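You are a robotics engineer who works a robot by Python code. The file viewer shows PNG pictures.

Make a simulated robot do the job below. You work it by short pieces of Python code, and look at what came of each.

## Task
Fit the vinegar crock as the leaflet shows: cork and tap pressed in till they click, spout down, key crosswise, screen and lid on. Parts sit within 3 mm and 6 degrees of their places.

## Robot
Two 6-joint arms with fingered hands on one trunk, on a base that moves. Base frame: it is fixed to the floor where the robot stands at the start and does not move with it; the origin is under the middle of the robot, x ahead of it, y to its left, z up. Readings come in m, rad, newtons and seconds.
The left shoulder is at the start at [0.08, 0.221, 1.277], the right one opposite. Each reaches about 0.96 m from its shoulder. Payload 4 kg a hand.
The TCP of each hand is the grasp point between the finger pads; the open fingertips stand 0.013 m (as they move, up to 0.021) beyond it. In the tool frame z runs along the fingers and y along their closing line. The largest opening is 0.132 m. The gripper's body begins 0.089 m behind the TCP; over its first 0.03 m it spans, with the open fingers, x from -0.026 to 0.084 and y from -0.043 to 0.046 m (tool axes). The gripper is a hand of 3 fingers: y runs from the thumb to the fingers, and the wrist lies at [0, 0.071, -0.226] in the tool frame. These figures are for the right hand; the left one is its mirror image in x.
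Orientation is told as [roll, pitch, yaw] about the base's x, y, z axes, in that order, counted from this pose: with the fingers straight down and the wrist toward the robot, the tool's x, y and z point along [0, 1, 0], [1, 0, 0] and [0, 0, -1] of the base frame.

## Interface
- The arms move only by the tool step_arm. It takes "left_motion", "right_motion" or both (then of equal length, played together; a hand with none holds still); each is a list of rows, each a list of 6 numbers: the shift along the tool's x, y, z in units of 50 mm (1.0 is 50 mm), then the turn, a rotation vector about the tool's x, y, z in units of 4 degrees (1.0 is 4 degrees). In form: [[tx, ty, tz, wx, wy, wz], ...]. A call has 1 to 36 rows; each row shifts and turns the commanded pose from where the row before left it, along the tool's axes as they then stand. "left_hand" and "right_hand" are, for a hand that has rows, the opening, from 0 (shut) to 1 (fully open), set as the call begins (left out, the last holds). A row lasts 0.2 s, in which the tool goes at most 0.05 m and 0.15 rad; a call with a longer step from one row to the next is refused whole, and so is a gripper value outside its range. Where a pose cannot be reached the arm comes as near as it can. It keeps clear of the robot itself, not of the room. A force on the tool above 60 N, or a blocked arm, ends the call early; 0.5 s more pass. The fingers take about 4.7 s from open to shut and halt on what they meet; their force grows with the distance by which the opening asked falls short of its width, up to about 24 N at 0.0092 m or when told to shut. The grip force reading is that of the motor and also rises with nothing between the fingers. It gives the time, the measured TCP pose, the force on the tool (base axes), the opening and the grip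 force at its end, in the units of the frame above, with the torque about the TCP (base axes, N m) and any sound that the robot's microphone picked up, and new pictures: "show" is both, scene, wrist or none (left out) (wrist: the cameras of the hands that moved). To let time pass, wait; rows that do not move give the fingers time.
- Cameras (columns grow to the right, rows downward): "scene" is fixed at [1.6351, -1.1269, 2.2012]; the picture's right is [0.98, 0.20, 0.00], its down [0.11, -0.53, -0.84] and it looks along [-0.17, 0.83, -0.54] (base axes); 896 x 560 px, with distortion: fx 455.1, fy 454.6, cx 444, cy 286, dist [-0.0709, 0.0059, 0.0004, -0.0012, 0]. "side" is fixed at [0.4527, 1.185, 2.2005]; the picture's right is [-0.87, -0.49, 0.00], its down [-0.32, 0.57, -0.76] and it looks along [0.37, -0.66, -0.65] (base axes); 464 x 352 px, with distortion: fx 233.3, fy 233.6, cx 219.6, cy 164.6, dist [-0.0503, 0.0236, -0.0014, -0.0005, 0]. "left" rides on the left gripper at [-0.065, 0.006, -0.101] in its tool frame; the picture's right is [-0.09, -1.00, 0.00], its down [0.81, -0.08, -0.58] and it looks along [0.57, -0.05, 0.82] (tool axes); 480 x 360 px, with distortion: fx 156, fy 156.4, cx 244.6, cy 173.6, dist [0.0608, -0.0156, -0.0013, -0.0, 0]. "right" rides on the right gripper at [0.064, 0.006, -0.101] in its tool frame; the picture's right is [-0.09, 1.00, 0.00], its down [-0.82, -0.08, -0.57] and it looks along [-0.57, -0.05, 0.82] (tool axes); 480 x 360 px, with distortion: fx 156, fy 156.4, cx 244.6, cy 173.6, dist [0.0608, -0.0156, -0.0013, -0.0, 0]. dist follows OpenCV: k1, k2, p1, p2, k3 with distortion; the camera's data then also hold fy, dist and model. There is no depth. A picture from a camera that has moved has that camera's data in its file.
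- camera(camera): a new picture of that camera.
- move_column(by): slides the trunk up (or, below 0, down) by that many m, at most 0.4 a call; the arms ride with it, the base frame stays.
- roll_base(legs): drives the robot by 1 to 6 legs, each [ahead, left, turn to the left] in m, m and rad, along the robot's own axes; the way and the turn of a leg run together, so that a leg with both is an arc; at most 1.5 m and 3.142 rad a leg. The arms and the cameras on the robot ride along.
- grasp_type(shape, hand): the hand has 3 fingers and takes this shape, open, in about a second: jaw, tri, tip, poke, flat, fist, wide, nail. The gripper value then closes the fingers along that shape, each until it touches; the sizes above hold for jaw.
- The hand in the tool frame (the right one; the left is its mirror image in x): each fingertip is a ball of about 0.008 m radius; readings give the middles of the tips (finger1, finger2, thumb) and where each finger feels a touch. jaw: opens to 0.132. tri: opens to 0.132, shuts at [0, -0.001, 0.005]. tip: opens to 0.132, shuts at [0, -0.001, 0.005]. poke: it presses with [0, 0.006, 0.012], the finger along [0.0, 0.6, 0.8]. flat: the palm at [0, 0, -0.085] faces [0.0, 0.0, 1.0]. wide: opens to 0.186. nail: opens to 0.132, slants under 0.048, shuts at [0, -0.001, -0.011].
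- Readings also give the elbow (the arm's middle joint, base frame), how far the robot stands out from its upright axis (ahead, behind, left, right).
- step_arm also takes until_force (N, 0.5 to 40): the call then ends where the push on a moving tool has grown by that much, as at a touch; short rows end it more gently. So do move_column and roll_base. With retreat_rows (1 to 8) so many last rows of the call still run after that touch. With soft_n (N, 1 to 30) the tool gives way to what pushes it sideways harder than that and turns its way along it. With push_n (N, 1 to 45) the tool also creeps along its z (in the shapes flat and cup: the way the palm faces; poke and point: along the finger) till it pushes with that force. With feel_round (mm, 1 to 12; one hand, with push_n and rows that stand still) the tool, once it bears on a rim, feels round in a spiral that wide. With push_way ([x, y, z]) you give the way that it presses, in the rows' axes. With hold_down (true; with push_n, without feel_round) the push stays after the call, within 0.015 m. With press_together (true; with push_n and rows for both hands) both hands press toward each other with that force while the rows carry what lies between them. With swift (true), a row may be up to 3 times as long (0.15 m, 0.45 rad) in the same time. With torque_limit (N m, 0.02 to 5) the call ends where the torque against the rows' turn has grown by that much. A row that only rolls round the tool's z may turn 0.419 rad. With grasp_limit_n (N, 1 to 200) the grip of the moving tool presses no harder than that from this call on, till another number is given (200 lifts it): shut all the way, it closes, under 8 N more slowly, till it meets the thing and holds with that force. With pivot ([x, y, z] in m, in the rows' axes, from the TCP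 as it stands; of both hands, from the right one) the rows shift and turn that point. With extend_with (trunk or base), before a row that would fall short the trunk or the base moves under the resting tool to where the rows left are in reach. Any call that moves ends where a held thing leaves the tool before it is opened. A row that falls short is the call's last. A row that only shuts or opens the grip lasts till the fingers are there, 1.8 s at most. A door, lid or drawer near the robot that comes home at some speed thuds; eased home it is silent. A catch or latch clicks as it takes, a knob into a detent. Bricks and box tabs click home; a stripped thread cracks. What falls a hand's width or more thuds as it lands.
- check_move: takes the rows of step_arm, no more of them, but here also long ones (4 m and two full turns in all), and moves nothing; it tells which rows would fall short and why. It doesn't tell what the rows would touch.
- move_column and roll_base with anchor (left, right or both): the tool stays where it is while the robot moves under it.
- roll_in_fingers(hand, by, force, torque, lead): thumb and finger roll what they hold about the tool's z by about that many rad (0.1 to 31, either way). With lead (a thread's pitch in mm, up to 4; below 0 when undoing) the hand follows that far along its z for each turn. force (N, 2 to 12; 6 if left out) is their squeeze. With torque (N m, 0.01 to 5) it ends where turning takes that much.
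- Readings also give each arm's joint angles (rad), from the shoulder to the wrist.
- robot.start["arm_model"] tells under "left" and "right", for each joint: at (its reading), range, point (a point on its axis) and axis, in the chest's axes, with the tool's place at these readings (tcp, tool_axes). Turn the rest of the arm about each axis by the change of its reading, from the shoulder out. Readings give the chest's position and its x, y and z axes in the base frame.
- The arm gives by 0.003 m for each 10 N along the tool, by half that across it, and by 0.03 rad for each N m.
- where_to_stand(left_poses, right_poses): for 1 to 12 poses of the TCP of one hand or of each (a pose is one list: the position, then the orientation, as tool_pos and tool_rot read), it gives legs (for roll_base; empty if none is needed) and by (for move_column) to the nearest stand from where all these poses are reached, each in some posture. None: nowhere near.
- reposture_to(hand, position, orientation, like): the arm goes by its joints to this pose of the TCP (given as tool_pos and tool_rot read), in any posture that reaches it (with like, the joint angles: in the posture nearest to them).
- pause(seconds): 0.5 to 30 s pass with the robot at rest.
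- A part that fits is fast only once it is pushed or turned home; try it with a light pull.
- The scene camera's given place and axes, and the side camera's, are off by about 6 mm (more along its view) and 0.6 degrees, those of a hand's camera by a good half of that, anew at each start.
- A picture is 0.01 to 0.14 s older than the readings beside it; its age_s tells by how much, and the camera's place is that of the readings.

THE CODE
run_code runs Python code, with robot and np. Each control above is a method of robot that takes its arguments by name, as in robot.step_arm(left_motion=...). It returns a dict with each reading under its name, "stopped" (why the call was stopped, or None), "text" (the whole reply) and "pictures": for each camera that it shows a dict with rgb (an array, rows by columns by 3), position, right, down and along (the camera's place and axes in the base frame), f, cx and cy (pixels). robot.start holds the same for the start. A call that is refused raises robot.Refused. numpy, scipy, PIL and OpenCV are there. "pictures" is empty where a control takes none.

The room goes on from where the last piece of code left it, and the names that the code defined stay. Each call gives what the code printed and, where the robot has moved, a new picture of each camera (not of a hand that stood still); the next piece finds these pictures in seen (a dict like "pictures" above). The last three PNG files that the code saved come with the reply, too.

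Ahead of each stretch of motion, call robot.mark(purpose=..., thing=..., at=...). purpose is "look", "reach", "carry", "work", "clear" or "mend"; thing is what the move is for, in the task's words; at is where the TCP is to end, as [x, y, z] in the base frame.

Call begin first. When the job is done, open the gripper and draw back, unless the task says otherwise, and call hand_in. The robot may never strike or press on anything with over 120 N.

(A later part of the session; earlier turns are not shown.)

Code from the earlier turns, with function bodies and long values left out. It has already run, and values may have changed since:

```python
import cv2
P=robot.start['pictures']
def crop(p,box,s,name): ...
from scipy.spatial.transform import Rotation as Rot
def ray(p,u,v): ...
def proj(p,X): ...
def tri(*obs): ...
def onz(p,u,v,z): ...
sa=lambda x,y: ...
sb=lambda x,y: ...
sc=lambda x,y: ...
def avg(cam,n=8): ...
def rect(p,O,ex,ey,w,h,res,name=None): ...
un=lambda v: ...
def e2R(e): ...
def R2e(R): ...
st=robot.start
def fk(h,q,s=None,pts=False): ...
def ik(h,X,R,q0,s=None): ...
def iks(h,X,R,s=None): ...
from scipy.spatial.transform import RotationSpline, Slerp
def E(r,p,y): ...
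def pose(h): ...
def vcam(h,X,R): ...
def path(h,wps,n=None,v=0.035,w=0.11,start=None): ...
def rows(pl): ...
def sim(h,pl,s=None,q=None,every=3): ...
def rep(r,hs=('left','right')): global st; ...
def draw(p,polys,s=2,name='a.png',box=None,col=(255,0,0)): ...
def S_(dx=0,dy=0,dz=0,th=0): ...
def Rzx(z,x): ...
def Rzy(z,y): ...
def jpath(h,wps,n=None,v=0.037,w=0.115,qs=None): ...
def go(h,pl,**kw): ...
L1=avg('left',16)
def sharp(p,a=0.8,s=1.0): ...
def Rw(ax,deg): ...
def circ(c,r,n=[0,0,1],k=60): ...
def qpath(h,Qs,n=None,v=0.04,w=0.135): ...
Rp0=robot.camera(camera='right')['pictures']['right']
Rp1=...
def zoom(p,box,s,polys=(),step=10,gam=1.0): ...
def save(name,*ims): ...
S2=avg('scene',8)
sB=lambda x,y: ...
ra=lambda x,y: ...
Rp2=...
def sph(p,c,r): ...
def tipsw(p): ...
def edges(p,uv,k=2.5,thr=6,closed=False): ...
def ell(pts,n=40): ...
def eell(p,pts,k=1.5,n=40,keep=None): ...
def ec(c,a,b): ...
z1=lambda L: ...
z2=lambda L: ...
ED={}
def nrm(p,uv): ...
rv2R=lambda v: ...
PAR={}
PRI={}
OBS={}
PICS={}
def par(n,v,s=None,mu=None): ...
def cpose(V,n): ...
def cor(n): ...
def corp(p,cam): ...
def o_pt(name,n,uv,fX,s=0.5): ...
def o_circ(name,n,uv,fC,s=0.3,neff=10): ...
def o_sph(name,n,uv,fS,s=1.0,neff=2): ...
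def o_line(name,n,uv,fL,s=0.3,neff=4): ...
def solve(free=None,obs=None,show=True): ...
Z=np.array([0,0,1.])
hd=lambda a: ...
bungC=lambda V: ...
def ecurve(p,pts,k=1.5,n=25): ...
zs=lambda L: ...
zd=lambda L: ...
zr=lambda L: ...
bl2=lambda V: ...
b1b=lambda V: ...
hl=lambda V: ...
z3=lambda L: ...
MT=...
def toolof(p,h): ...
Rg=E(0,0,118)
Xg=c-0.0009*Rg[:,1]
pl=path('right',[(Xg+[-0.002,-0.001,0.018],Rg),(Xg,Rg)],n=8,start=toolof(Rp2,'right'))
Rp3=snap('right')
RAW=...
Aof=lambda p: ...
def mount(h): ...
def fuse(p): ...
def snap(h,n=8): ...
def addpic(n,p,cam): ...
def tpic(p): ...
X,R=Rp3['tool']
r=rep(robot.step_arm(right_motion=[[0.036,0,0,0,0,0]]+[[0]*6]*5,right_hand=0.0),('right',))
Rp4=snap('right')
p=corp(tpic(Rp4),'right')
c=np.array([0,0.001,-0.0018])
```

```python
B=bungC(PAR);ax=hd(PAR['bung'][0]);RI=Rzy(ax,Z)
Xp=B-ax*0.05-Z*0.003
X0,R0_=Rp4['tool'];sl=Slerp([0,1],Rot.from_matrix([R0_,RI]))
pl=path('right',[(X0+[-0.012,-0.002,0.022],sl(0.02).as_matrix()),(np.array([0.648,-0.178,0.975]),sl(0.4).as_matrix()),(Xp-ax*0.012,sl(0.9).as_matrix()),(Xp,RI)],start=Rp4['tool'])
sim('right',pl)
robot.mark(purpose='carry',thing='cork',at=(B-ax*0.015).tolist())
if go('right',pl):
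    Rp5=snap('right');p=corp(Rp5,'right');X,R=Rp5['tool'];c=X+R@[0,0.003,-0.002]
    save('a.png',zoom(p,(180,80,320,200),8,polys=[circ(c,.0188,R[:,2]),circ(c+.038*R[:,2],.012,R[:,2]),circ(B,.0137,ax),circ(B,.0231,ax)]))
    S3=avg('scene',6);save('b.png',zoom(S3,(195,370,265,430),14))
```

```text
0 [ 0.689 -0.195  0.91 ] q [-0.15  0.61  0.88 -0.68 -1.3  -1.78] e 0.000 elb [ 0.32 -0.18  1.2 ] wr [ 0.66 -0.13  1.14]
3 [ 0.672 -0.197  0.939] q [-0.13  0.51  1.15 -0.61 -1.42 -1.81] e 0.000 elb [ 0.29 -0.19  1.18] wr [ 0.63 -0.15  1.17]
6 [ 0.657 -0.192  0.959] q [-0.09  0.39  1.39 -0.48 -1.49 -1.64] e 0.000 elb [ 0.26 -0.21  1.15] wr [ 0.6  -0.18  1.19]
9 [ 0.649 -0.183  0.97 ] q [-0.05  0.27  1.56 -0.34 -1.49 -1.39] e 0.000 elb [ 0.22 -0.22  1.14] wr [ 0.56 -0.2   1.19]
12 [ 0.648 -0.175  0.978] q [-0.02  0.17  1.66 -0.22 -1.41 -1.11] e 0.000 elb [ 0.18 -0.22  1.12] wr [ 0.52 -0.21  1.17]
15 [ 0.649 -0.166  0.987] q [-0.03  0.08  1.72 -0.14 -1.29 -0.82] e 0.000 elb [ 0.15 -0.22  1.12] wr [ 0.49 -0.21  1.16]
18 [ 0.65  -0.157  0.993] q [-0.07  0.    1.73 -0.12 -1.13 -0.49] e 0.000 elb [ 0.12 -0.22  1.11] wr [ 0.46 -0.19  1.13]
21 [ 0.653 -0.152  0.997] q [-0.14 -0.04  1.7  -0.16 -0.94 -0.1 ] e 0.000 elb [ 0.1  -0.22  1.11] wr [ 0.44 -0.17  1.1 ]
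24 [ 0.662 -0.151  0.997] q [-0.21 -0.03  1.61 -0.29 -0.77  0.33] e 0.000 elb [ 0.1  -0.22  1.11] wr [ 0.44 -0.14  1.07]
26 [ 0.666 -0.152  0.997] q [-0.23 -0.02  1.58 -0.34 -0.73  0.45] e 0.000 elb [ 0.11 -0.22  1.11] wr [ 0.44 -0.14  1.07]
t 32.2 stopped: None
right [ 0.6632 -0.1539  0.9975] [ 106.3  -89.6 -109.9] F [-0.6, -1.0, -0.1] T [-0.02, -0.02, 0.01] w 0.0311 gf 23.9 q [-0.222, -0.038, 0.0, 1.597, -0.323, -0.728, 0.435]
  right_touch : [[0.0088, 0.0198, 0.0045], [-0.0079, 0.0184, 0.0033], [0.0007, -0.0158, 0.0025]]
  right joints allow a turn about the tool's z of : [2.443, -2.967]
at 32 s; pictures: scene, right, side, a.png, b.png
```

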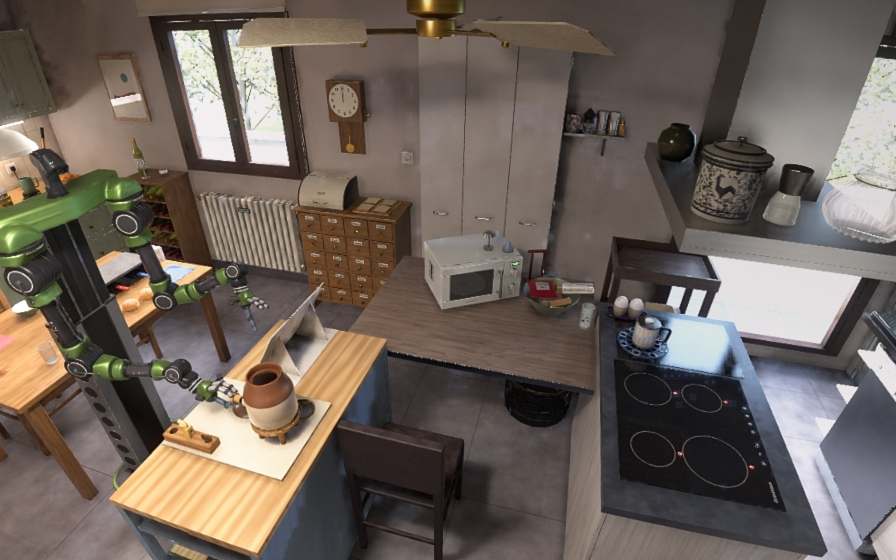

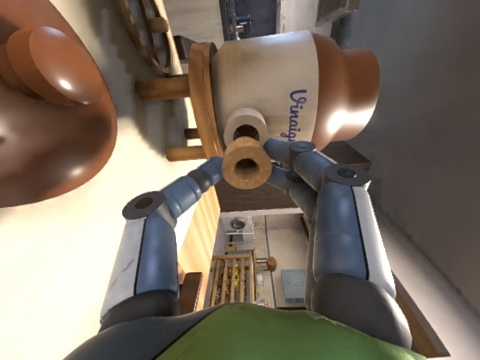

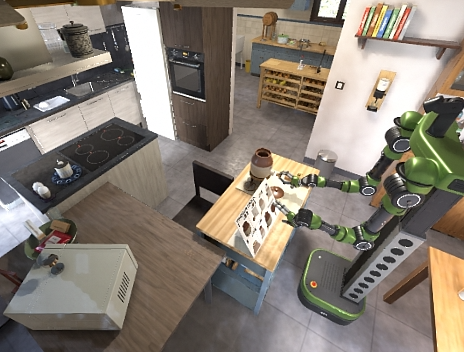

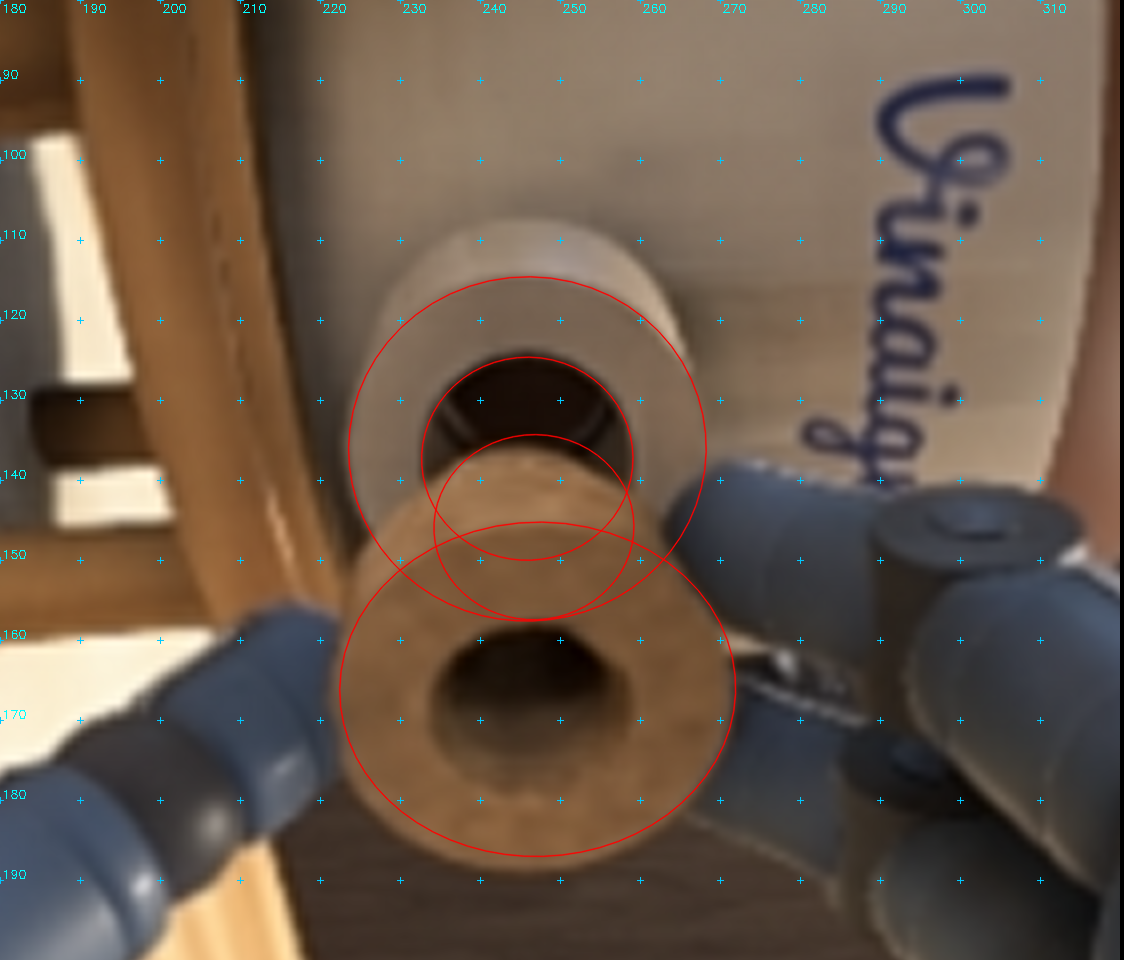

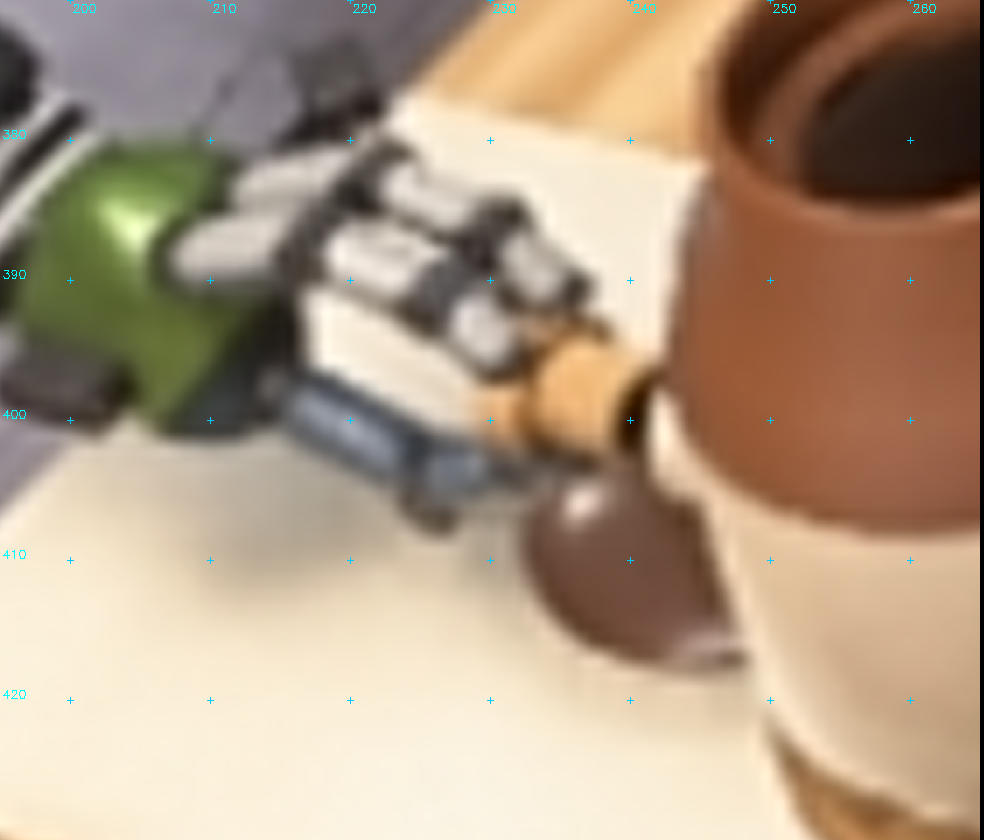

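```python
addpic('R5',Rp5,'right');p=cor('R5')
def emodel(p,C,k=1.5,keep=None,n=60,thr=5):
    e=edges(p,proj(p,circ(C[0],C[2],C[1],k=n)),k,thr)
    return e if keep is None else e[[bool(keep(*w)) for w in e]]
fbi=lambda V:(bungC(V),hd(V['bung'][0]),V['bung_r'][0]);fbo=lambda V:(bungC(V),hd(V['bung'][0]),V['bung_r'][1])
fline=lambda V:(np.r_[V['crock'],V['line'][0]],Z,V['line'][1]);frim=lambda V:(np.r_[V['crock'],V['rim'][0]],Z,V['rim'][1])
ED['bi5']=emodel(p,fbi(PAR),keep=lambda u,v:v<138);ED['bo5']=emodel(p,fbo(PAR),keep=lambda u,v:v<122)
ED['line5']=ecurve(Rp5,[(313,36),(317.5,58),(318.6,82),(316.5,112),(311.5,137)],k=2)
o_circ('bi','R5',ED['bi5'],fbi,neff=5);o_circ('bo','R5',ED['bo5'],fbo,neff=3);o_circ('line','R5',ED['line5'],fline)
solve(show=['cam_right','cork','cork_r','crock','bung','bung_r','matz','j_R5','line','rim']);B=bungC(PAR);ax=hd(PAR['bung'][0]);print(B)
PICS['T5']=(tpic(Rp5),'right')
ED['co5']=eell(Rp5,ec((246,167.3),25,21.6),n=60,keep=lambda u,v:v>177 or (u>268 and v>158))
ED['ch5']=eell(Rp5,ec((246.4,168.8),12.7,10.7),keep=lambda u,v:v<175)
par('ck',[0,.003,-.002],[.003,.003,.001]);par('cka',[0,0],.02)
o_circ('co','T5',ED['co5'],lambda V:(V['ck'],un(np.r_[V['cka'],1]),V['cork_r'][1]));o_circ('ch','T5',ED['ch5'],lambda V:(V['ck'],un(np.r_[V['cka'],1]),V['cork_r'][0]))
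solve(['ck','cka'],['@T5'])
def true_tool(n):
    p,h=PICS[n];o,A=cpose(PAR,n);q=corp(tpic(p),h);R=A@Aof(q).T;return o-R@q['position'],R
X,R=true_tool('R5');print('bung in tool',R.T@(B-X),R.T@ax,X)
save('a.png',zoom(Rp5,(190,20,400,200),5,[ED[k] for k in('bi5','bo5','line5','co5','ch5')],step=20))
save('b.png',zoom(Rp5,(0,0,220,130),6,step=20,gam=.6))
```

```text
cam_right [ 0.0013 -0.     -0.0013 -0.0002 -0.0025 -0.0029] +- [0.0005 0.0005 0.0009 0.0025 0.0028 0.0022]
cork [ 0.6883 -0.1968  0.912 ] +- [0.0008 0.0006 0.0012]
cork_r [0.0094 0.0188] +- [0.0001 0.0001]
crock [ 0.8261 -0.1617] +- [0.0011 0.0006]
bung [-0.0623  0.1103  1.0002] +- [0.0037 0.0008 0.0007]
bung_r [0.0137 0.0231] +- [0.0001 0.0002]
line [1.0788 0.0842] +- [0.0008 0.0007]
rim [1.1557 0.0571] +- [0.0011 0.0016]
matz [0.874] +- [0.0015]
j_R5 [-0.      0.      0.     -0.0002 -0.0001 -0.0001] +- [0.0005 0.0005 0.0006 0.0015 0.0016 0.0016]
cost 64.5 {'ch@R1': 3.3, 'co@R1': 2.3, 'bi@R1': 2.0, 'bo@R1': 3.7, 'ch@R2': 3.0, 'bo@R2': 2.1, 'rim@S': 2.1, 'rim@R0': 3.4, 'lid@R1': 2.4, 'lid@R2': 3.1, 'ch@R3': 4.4, 'co@R3': 2.9, 'lid@R3': 2.6}
[ 0.716  -0.1549  1.0002]
ck [ 0.0007  0.0023 -0.0048] +- [0.0004 0.0001 0.0006]
cka [-0.0096 -0.0183] +- [0.0128 0.0134]
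cost 8.0 {'ch@T5': 2.9}
bung in tool [0.0021 0.0024 0.0524] [ 0.0001 -0.0014  1.    ] [ 0.6636 -0.1537  0.9977]
at 32 s; pictures: a.png, b.png
```

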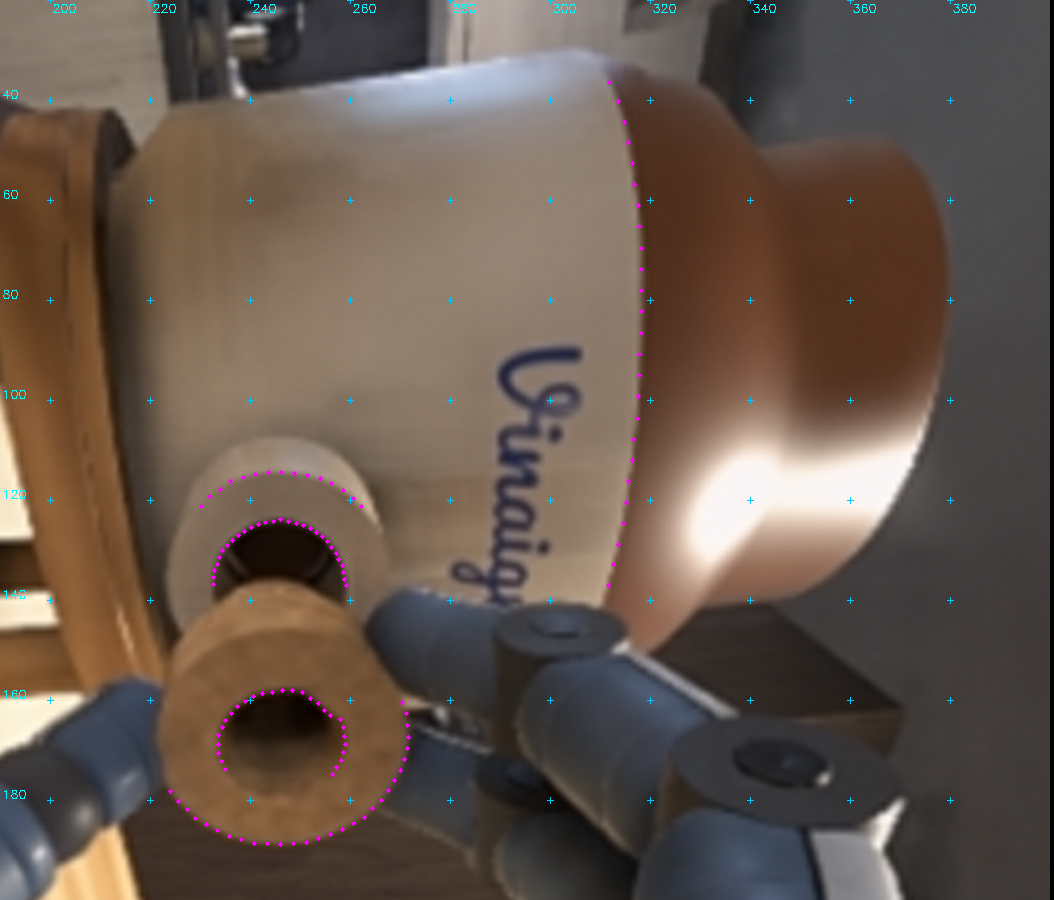

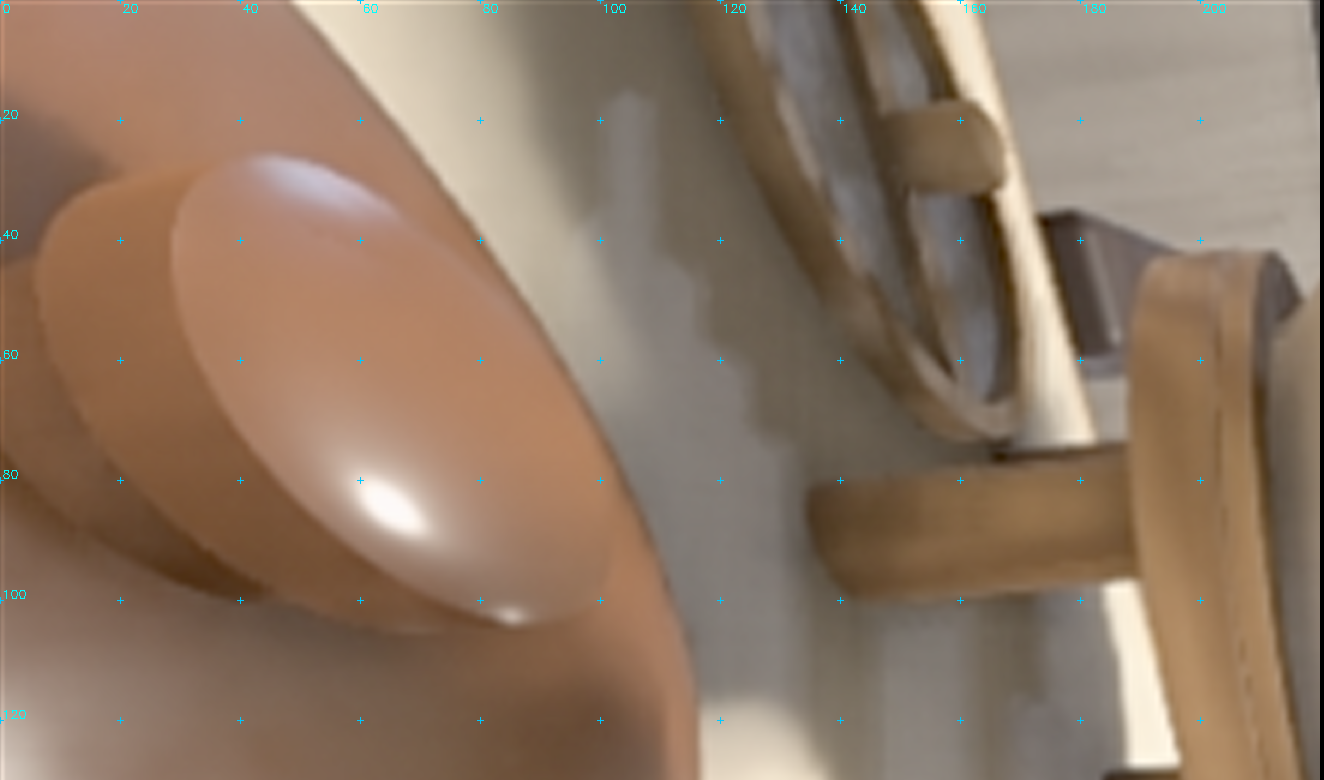

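```python
robot.mark(purpose='work',thing='cork',at=(B-ax*0.011).tolist())
mm=0.02
rr=[[1.0*mm,0,3*mm,0,0,0],[0.7*mm,0,4*mm,0,0,0],[0,0,4*mm,0,0,0],[0,0,3*mm,0,0,0]]+[[0,0,2*mm,0,0,0]]*16
r=rep(robot.step_arm(right_motion=rr,until_force=6),('right',))
Rp6=snap('right',4);X,R=Rp6['tool'];print('bung in tool',R.T@(B-X))
p=corp(Rp6,'right');save('a.png',zoom(p,(180,80,320,200),8,polys=[circ(B,.0231,ax),circ(fline(PAR)[0],PAR['line'][1])]))
```

```text
t 34.8 stopped: stopped in row 10 (right hand): the force on the tool changed by as much as was asked; the commanded pose now lies on the row's line, as far along as the tool got
right [ 0.6829 -0.1552  0.9973] [ 102.7  -89.7 -106.1] F [-3.0, 1.2, 0.2] T [0.01, 0.03, 0.0] w 0.0312 gf 24.1 q [-0.209, 0.016, 0.0, 1.536, -0.312, -0.717, 0.421]
  right_touch : [[0.0085, 0.0194, 0.0046], [-0.008, 0.0181, 0.0035], [0.0009, -0.0149, 0.0033]]
  right joints allow a turn about the tool's z of : [2.443, -2.967]
  stopped in row 10 (right hand) : the force on the tool changed by as much as was asked; the commanded pose now lies on the row's line, as far along as the tool got
bung in tool [0.0015 0.0024 0.0329]
at 35 s; pictures: scene, right, side, a.png
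```

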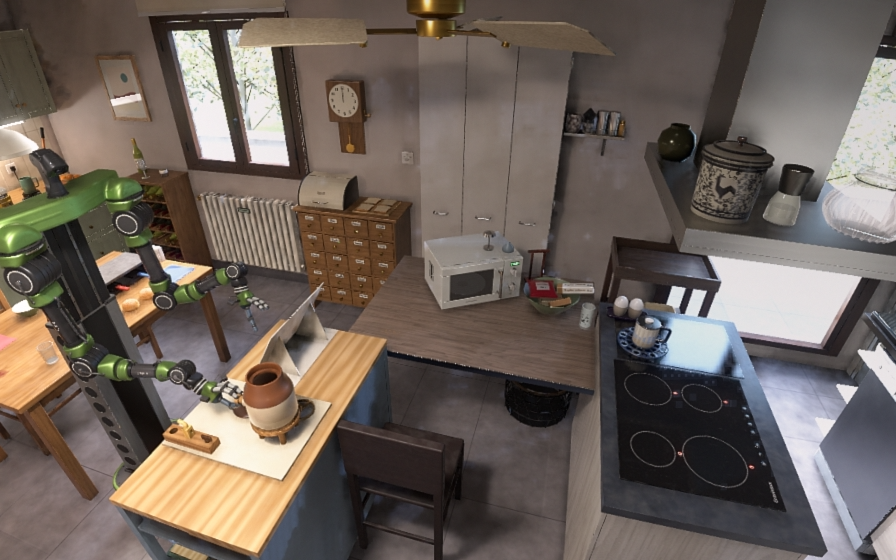

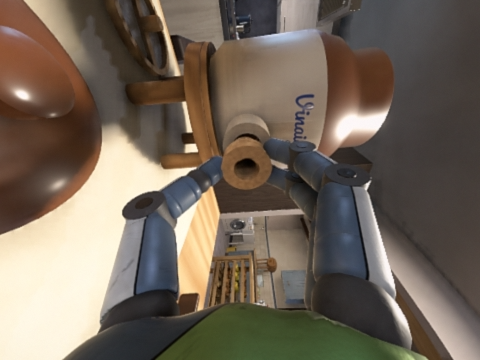

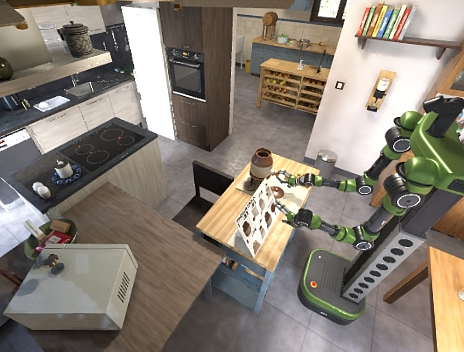

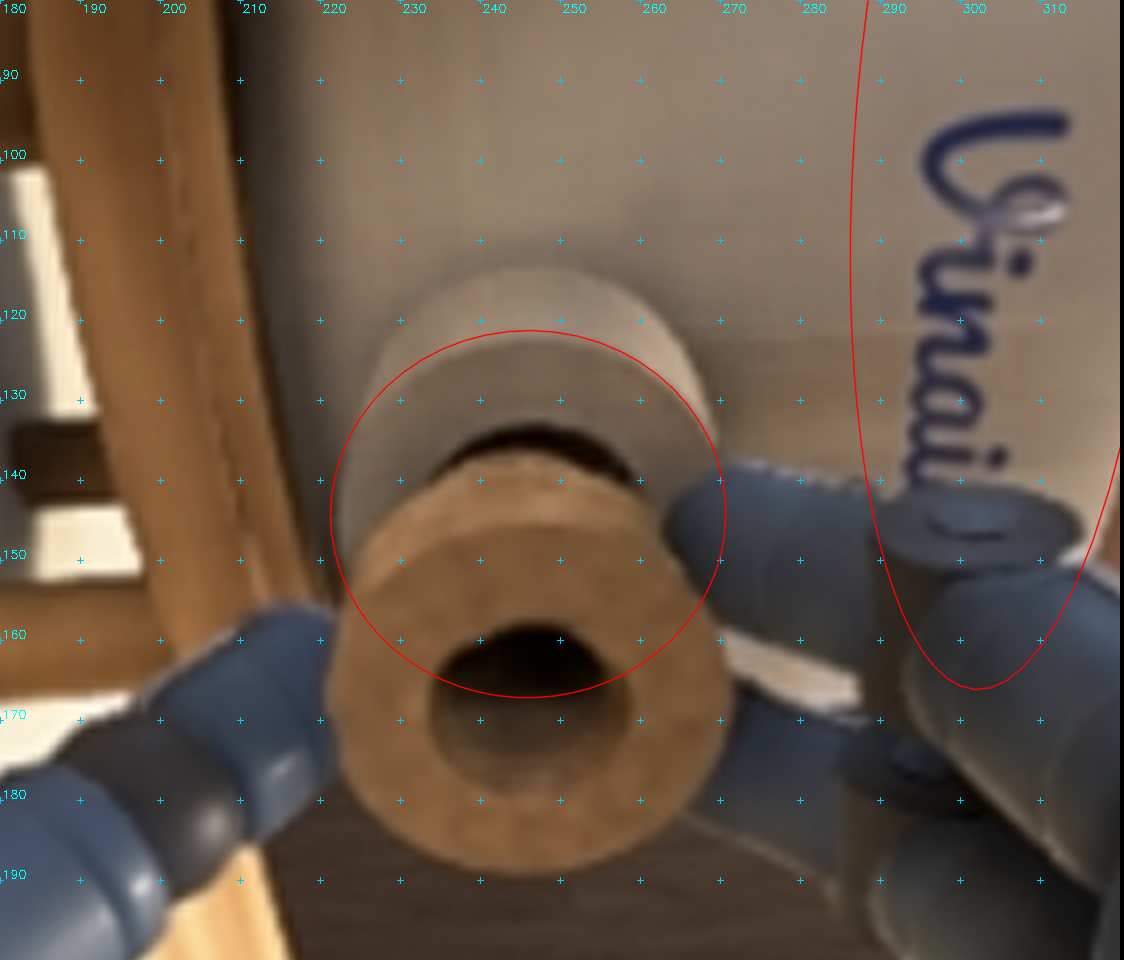

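```python
import matplotlib
matplotlib.use('Agg')
import matplotlib.pyplot as plt
```

```text
Traceback (most recent call last):
  File "code26", line 2, in <module>
    import matplotlib
ModuleNotFoundError: No module named 'matplotlib'
at 35 s; pictures: none, as the robot has not moved
```

```python
addpic('R6',Rp6,'right');PICS['T6']=(tpic(Rp6),'right');p=cor('R6')
ED['bi6']=ecurve(Rp6,[(236.5,137.3),(241,134),(246.5,132.9),(253,134.3),(258,138.5)],k=1,n=14);ED['bo6']=emodel(p,fbo(PAR),k=2,keep=lambda u,v:v<130)
ED['line6']=emodel(p,fline(PAR),k=2,n=120,keep=lambda u,v:u>320 and 35<v<135)
o_circ('bi','R6',ED['bi6'],fbi,neff=2);o_circ('bo','R6',ED['bo6'],fbo,neff=3);o_circ('line','R6',ED['line6'],fline)
solve(['j_R6'],['@R6']);X,R=true_tool('R6');print('bung in tool',R.T@(B-X),R.T@ax)
s3=ecurve(Rp3,[(222,149),(227,141.5),(235,135.8),(244,133.5),(252,135),(260,140.5),(265,147)],n=31)
s6=ecurve(Rp6,[(224,151),(229,143.5),(236,138.5),(245,136.2),(254,138),(260,142.5),(263,146)],k=1.2,n=31)
s1=ecurve(Rp1,z1([(160,185),(170,150),(205,123),(245,115),(285,130),(305,160)]),n=15)
s2=ecurve(Rp2,z3([(580,185),(610,135),(660,97),(705,84),(760,100),(805,145),(828,195)]),n=25)
c=PAR['cork']
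def cyl(c,n,L): return [circ(c+n*h,r,n) for h,r in L]
L=[(0,.0188),(.014,.0188),(.036,.013)]
save('a.png',zoom(cor('R1'),(246,128,276,162),20,cyl(c,-Z,L)+[s1]),zoom(cor('R2'),(226,120,270,168),14,cyl(c,-Z,L)+[s2]))
save('b.png',zoom(cor('R3'),(215,125,275,192),12,cyl(c,-Z,L)+[s3]),zoom(cor('T6'),(215,125,275,192),12,cyl(PAR['ck'],Z,L)+[s6,ED['bi6']]))
save('c.png',zoom(cor('S'),(228,414,250,438),25,cyl(c,-Z,L)),zoom(corp(S3,'scene'),(222,386,250,410),25,cyl(true_tool('R5')[0]+true_tool('R5')[1]@PAR['ck'],ax,L)))
```

```text
cost 5.5 {'bo@R6': 3.3}
bung in tool [0.0009 0.0031 0.0321] [-0.0012  0.0004  1.    ]
at 35 s; pictures: a.png, b.png, c.png
```

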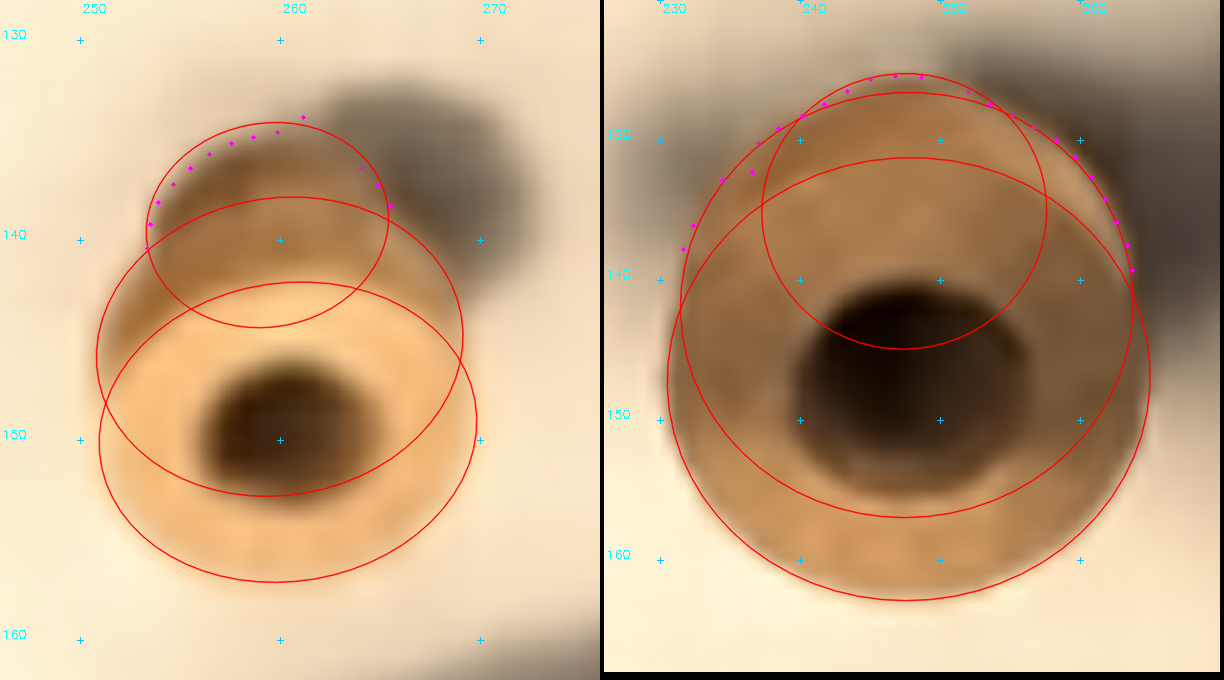

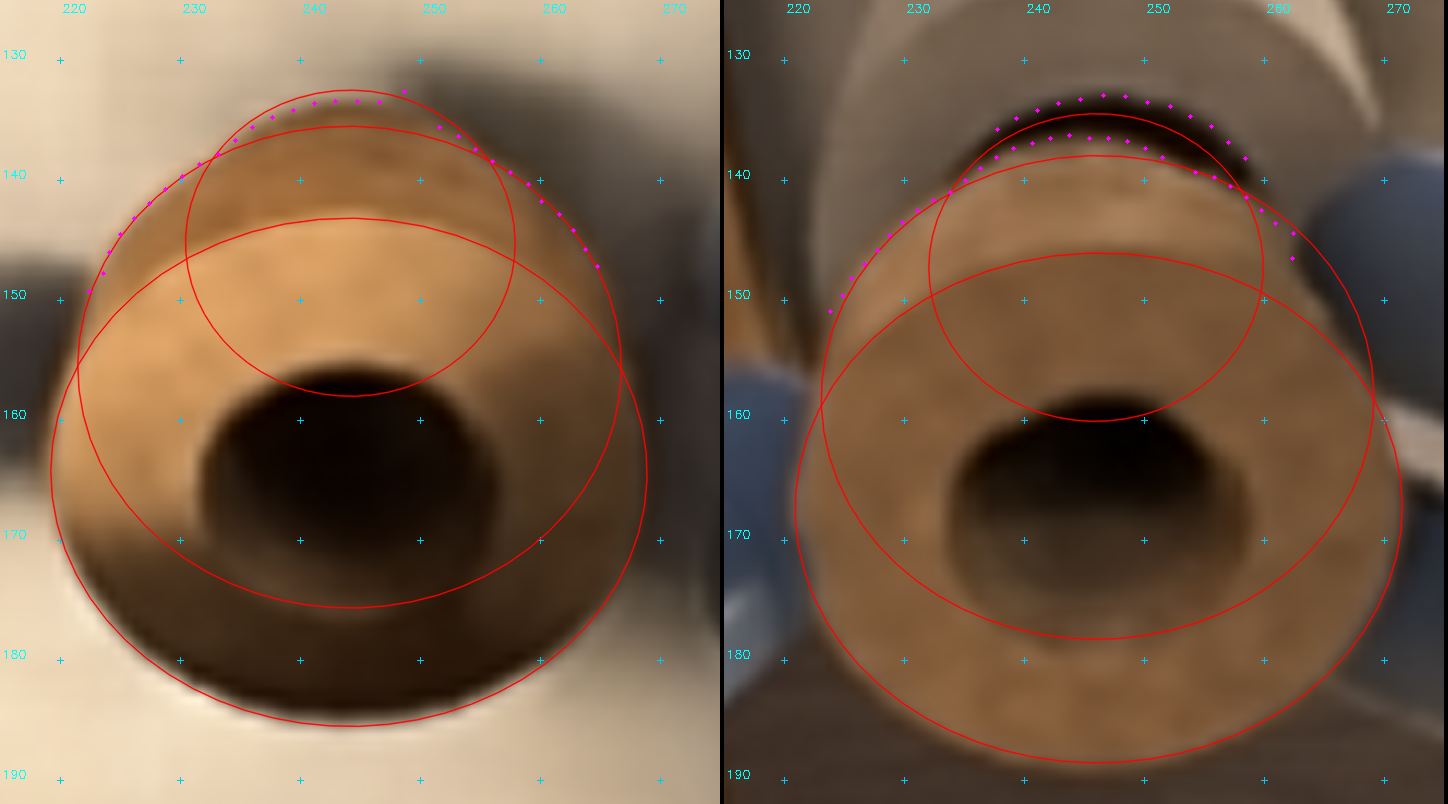

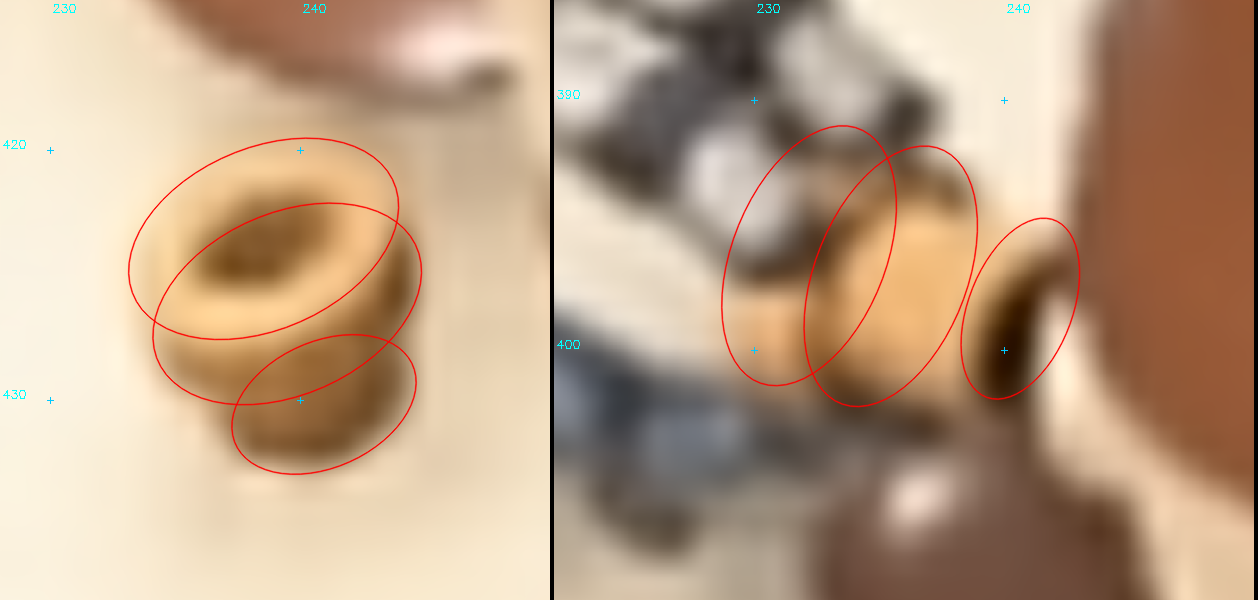

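```python
rr=[[0.2*mm,0.4*mm,-1.0*mm,-1.0/4,0.7/4,0],[0.2*mm,0.4*mm,0,-1.0/4,0.7/4,0],[0,0,1*mm,0,0,0],[0,0,1*mm,0,0,0]]+[[0,0,2*mm,0,0,0]]*14
r=rep(robot.step_arm(right_motion=rr,until_force=6),('right',))
Rp7=snap('right',4);X,R=Rp7['tool'];print('bung in tool',R.T@(B-X))
p=corp(Rp7,'right');save('a.png',zoom(p,(180,80,350,200),7,polys=[circ(B,.0231,ax),circ(fline(PAR)[0],PAR['line'][1])]))
```

```text
t 38.4 stopped: stopped in row 15 (right hand): the force on the tool changed by as much as was asked; the commanded pose now lies on the row's line, as far along as the tool got
right [ 0.7015 -0.1545  0.9999] [ 172.6  -88.  -174.6] F [-2.4, 2.0, -1.7] T [0.05, 0.05, -0.04] w 0.031 gf 23.5 q [-0.185, 0.054, 0.0, 1.475, -0.283, -0.651, 0.368]
  right_touch : [[0.0092, 0.0187, 0.0048], [-0.007, 0.0184, 0.0037], [0.0, -0.0168, 0.0034]]
  right joints allow a turn about the tool's z of : [2.443, -2.967]
  stopped in row 15 (right hand) : the force on the tool changed by as much as was asked; the commanded pose now lies on the row's line, as far along as the tool got
bung in tool [-0.0001 -0.      0.014 ]
at 38 s; pictures: scene, right, side, a.png
```

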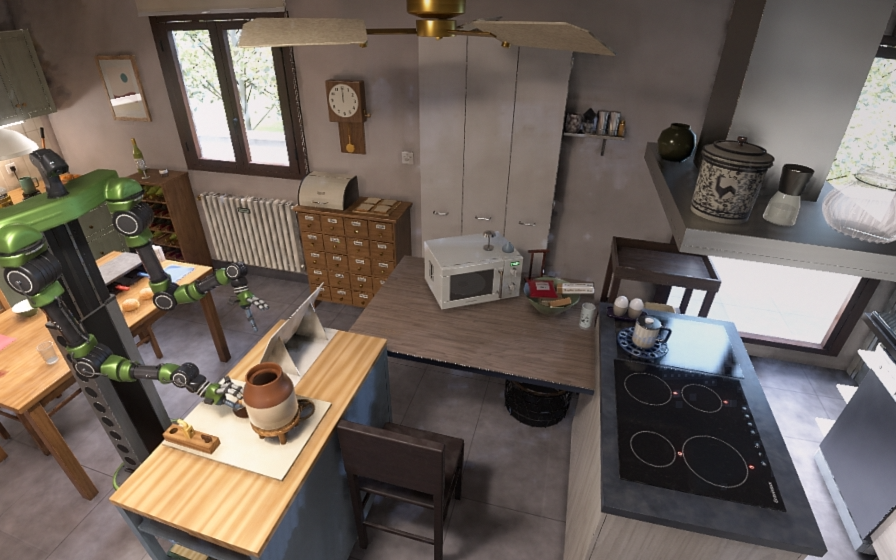

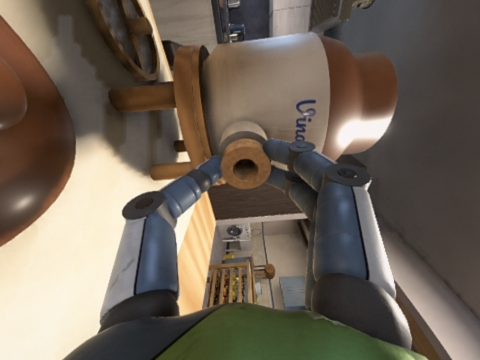

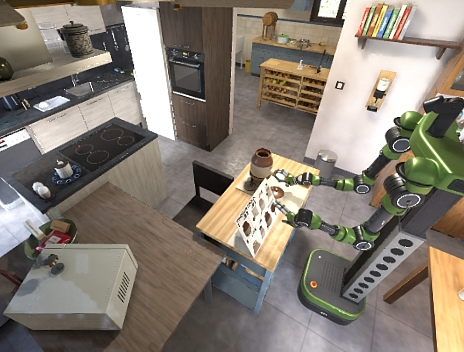

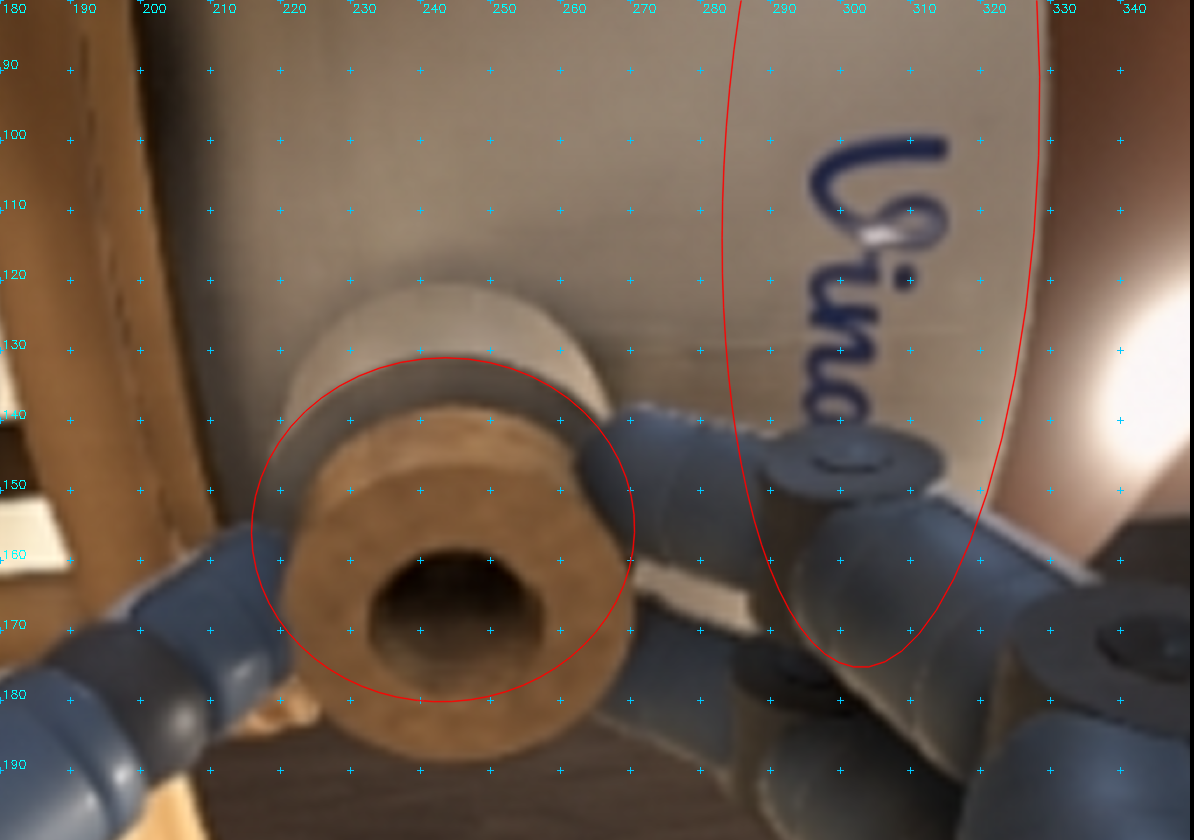

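```python
d=R.T@ax;print(d)
rr=[[0.2*mm,-0.3*mm,1*mm,0,0,0]]+[list(d*1*mm)+[0,0,0]]*9
r=rep(robot.step_arm(right_motion=rr,until_force=14),('right',))
Rp8=snap('right',4);X,R=Rp8['tool'];print('bung in tool',R.T@(B-X),st['right_fingertips'])
p=corp(Rp8,'right');save('a.png',zoom(p,(180,80,350,200),7,polys=[circ(B,.0231,ax),circ(fline(PAR)[0],PAR['line'][1])]))
```

```text
[-0.0268 -0.0341  0.9991]
t 40.9 stopped: stopped in row 10 (right hand): the force on the tool changed by as much as was asked; the commanded pose now lies on the row's line, as far along as the tool got
right [ 0.7031 -0.1554  0.999 ] [ 173.4  -88.1 -175.8] F [-5.2, 0.0, 0.7] T [0.01, 0.02, -0.01] w 0.0314 gf 24.1 q [-0.187, 0.061, 0.0, 1.466, -0.29, -0.654, 0.377]
  right_touch : [[0.0084, 0.0189, 0.0038], [-0.008, 0.0184, 0.005], [-0.0005, -0.0161, 0.0049]]
  right joints allow a turn about the tool's z of : [2.443, -2.967]
  stopped in row 10 (right hand) : the force on the tool changed by as much as was asked; the commanded pose now lies on the row's line, as far along as the tool got
bung in tool [0.0015 0.0006 0.0127] [[0.0122, 0.024, 0.0043], [-0.0123, 0.0215, 0.0044], [0.0, -0.0209, 0.0032]]
at 41 s; pictures: scene, side, a.png
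```

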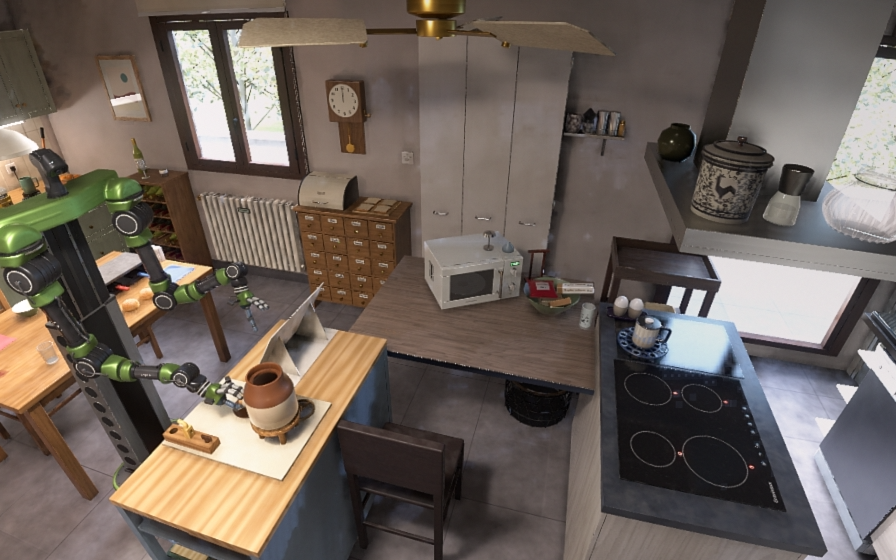

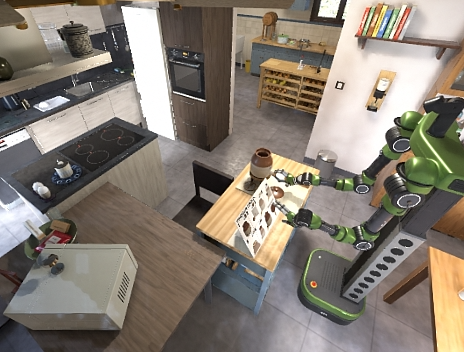

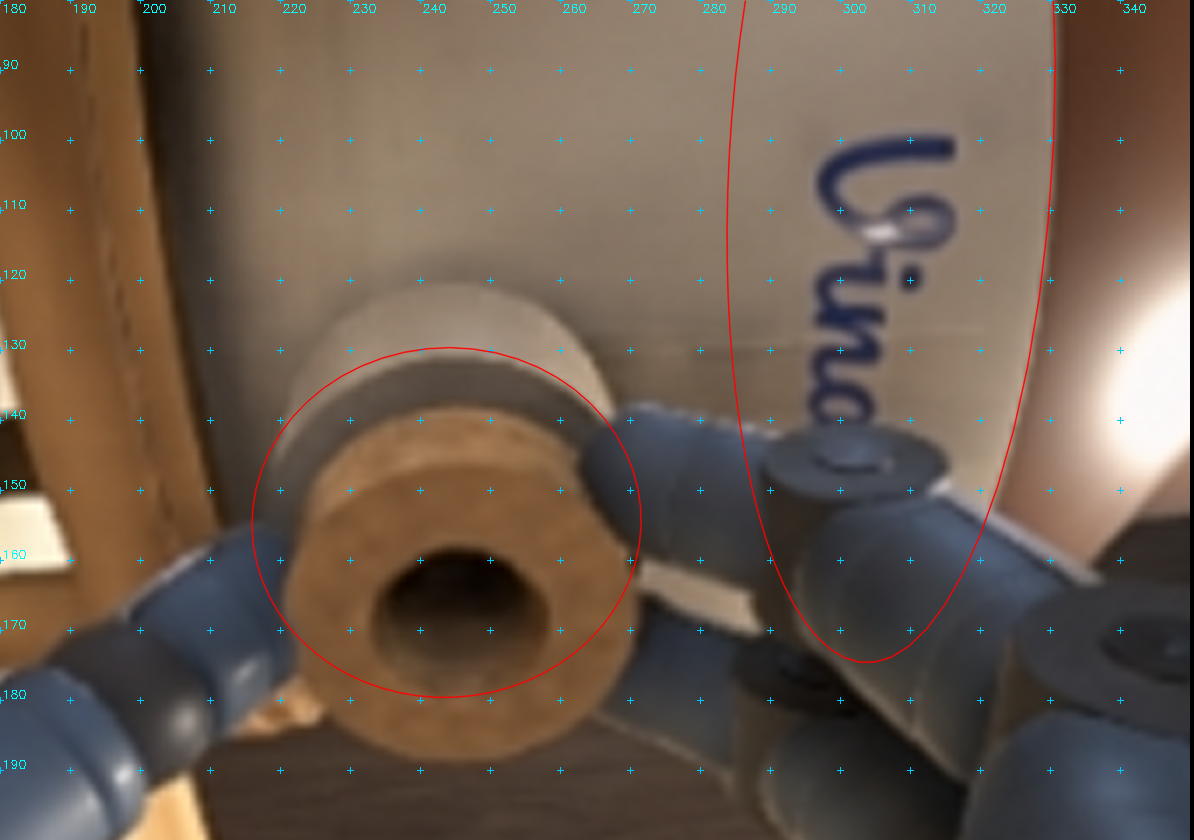

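```python
def crockshift(show=False):
    s=avg('scene',6);out=[]
    for box in((246,358,296,392),(262,420,300,448)):
        a=cv2.cvtColor(S2['rgb'],cv2.COLOR_RGB2GRAY).astype(np.float32);b=cv2.cvtColor(s['rgb'],cv2.COLOR_RGB2GRAY).astype(np.float32)
        W=np.array([[1,0,box[0]],[0,1,box[1]]],np.float32)
        cc,W=cv2.findTransformECC(a[box[1]:box[3],box[0]:box[2]],b,W,cv2.MOTION_TRANSLATION,(3,100,1e-6),None,1)
        out.append((round(cc,3),((W[:,2]-box[:2])*3.3).round(2)))
    print('crock top / stand shift mm',out);return s
s=crockshift()
def fitview(n,p):
    addpic(n,p,'right');q=cor(n)
    o_circ('bo',n,emodel(q,fbo(PAR),k=2,keep=lambda u,v:v<140 and u<262),fbo,neff=3);o_circ('line',n,emodel(q,fline(PAR),k=2,n=120,keep=lambda u,v:u>320 and 40<v<135),fline)
    solve(['j_'+n],['@'+n],show=False);X,R=true_tool(n);PICS['T'+n]=(tpic(p),'right');q=cor('T'+n)
    for k in [k for k in OBS if k.startswith(('co@T','ch@T'))]: del OBS[k]
    fo=lambda V:(V['ck'],un(np.r_[V['cka'],1]),V['cork_r'][1])
    PRI['ck']=(np.array([0,.002,-.004]),np.array([.003,.003,.003]))
    o_circ('co','T'+n,emodel(q,fo(PAR),k=2,keep=lambda u,v:v>177 or v<150 or(u>266 and v>160)),fo);solve(['ck','cka'],['@T'+n])
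    print('bung in tool',R.T@(B-X),'cork face stands out',(B-(X+R@PAR['ck']))@ax)
fitview('R7',Rp7);fitview('R8',Rp8)
D3=avg('side',6)
L=[(0,.0231),(-.014,.0188)]
save('a.png',zoom(corp(s,'scene'),(222,380,260,415),20,cyl(B,ax,L)),zoom(corp(D3,'side'),(260,160,292,188),22,cyl(B,ax,L)))
```

```text
crock top / stand shift mm [(0.998, array([0.74, 0.33])), (0.998, array([-0.06,  0.01]))]
cost 4.5 {'bo@R7': 2.8}
ck [ 0.0009  0.0018 -0.0051] +- [0.0005 0.0002 0.0007]
cka [ 0.0016 -0.0309] +- [0.0144 0.0191]
cost 6.1 {'co@TR7': 3.6}
bung in tool [0.0002 0.0006 0.0138] cork face stands out 0.018932668858247514
cost 5.5 {'bo@R8': 3.2}
ck [ 0.0011  0.0023 -0.0053] +- [0.0005 0.0002 0.0008]
cka [ 0.002  -0.0341] +- [0.0146 0.0212]
cost 6.1 {'co@TR8': 3.3}
bung in tool [0.0007 0.0006 0.0122] cork face stands out 0.017553516586862154
at 41 s; pictures: a.png
```

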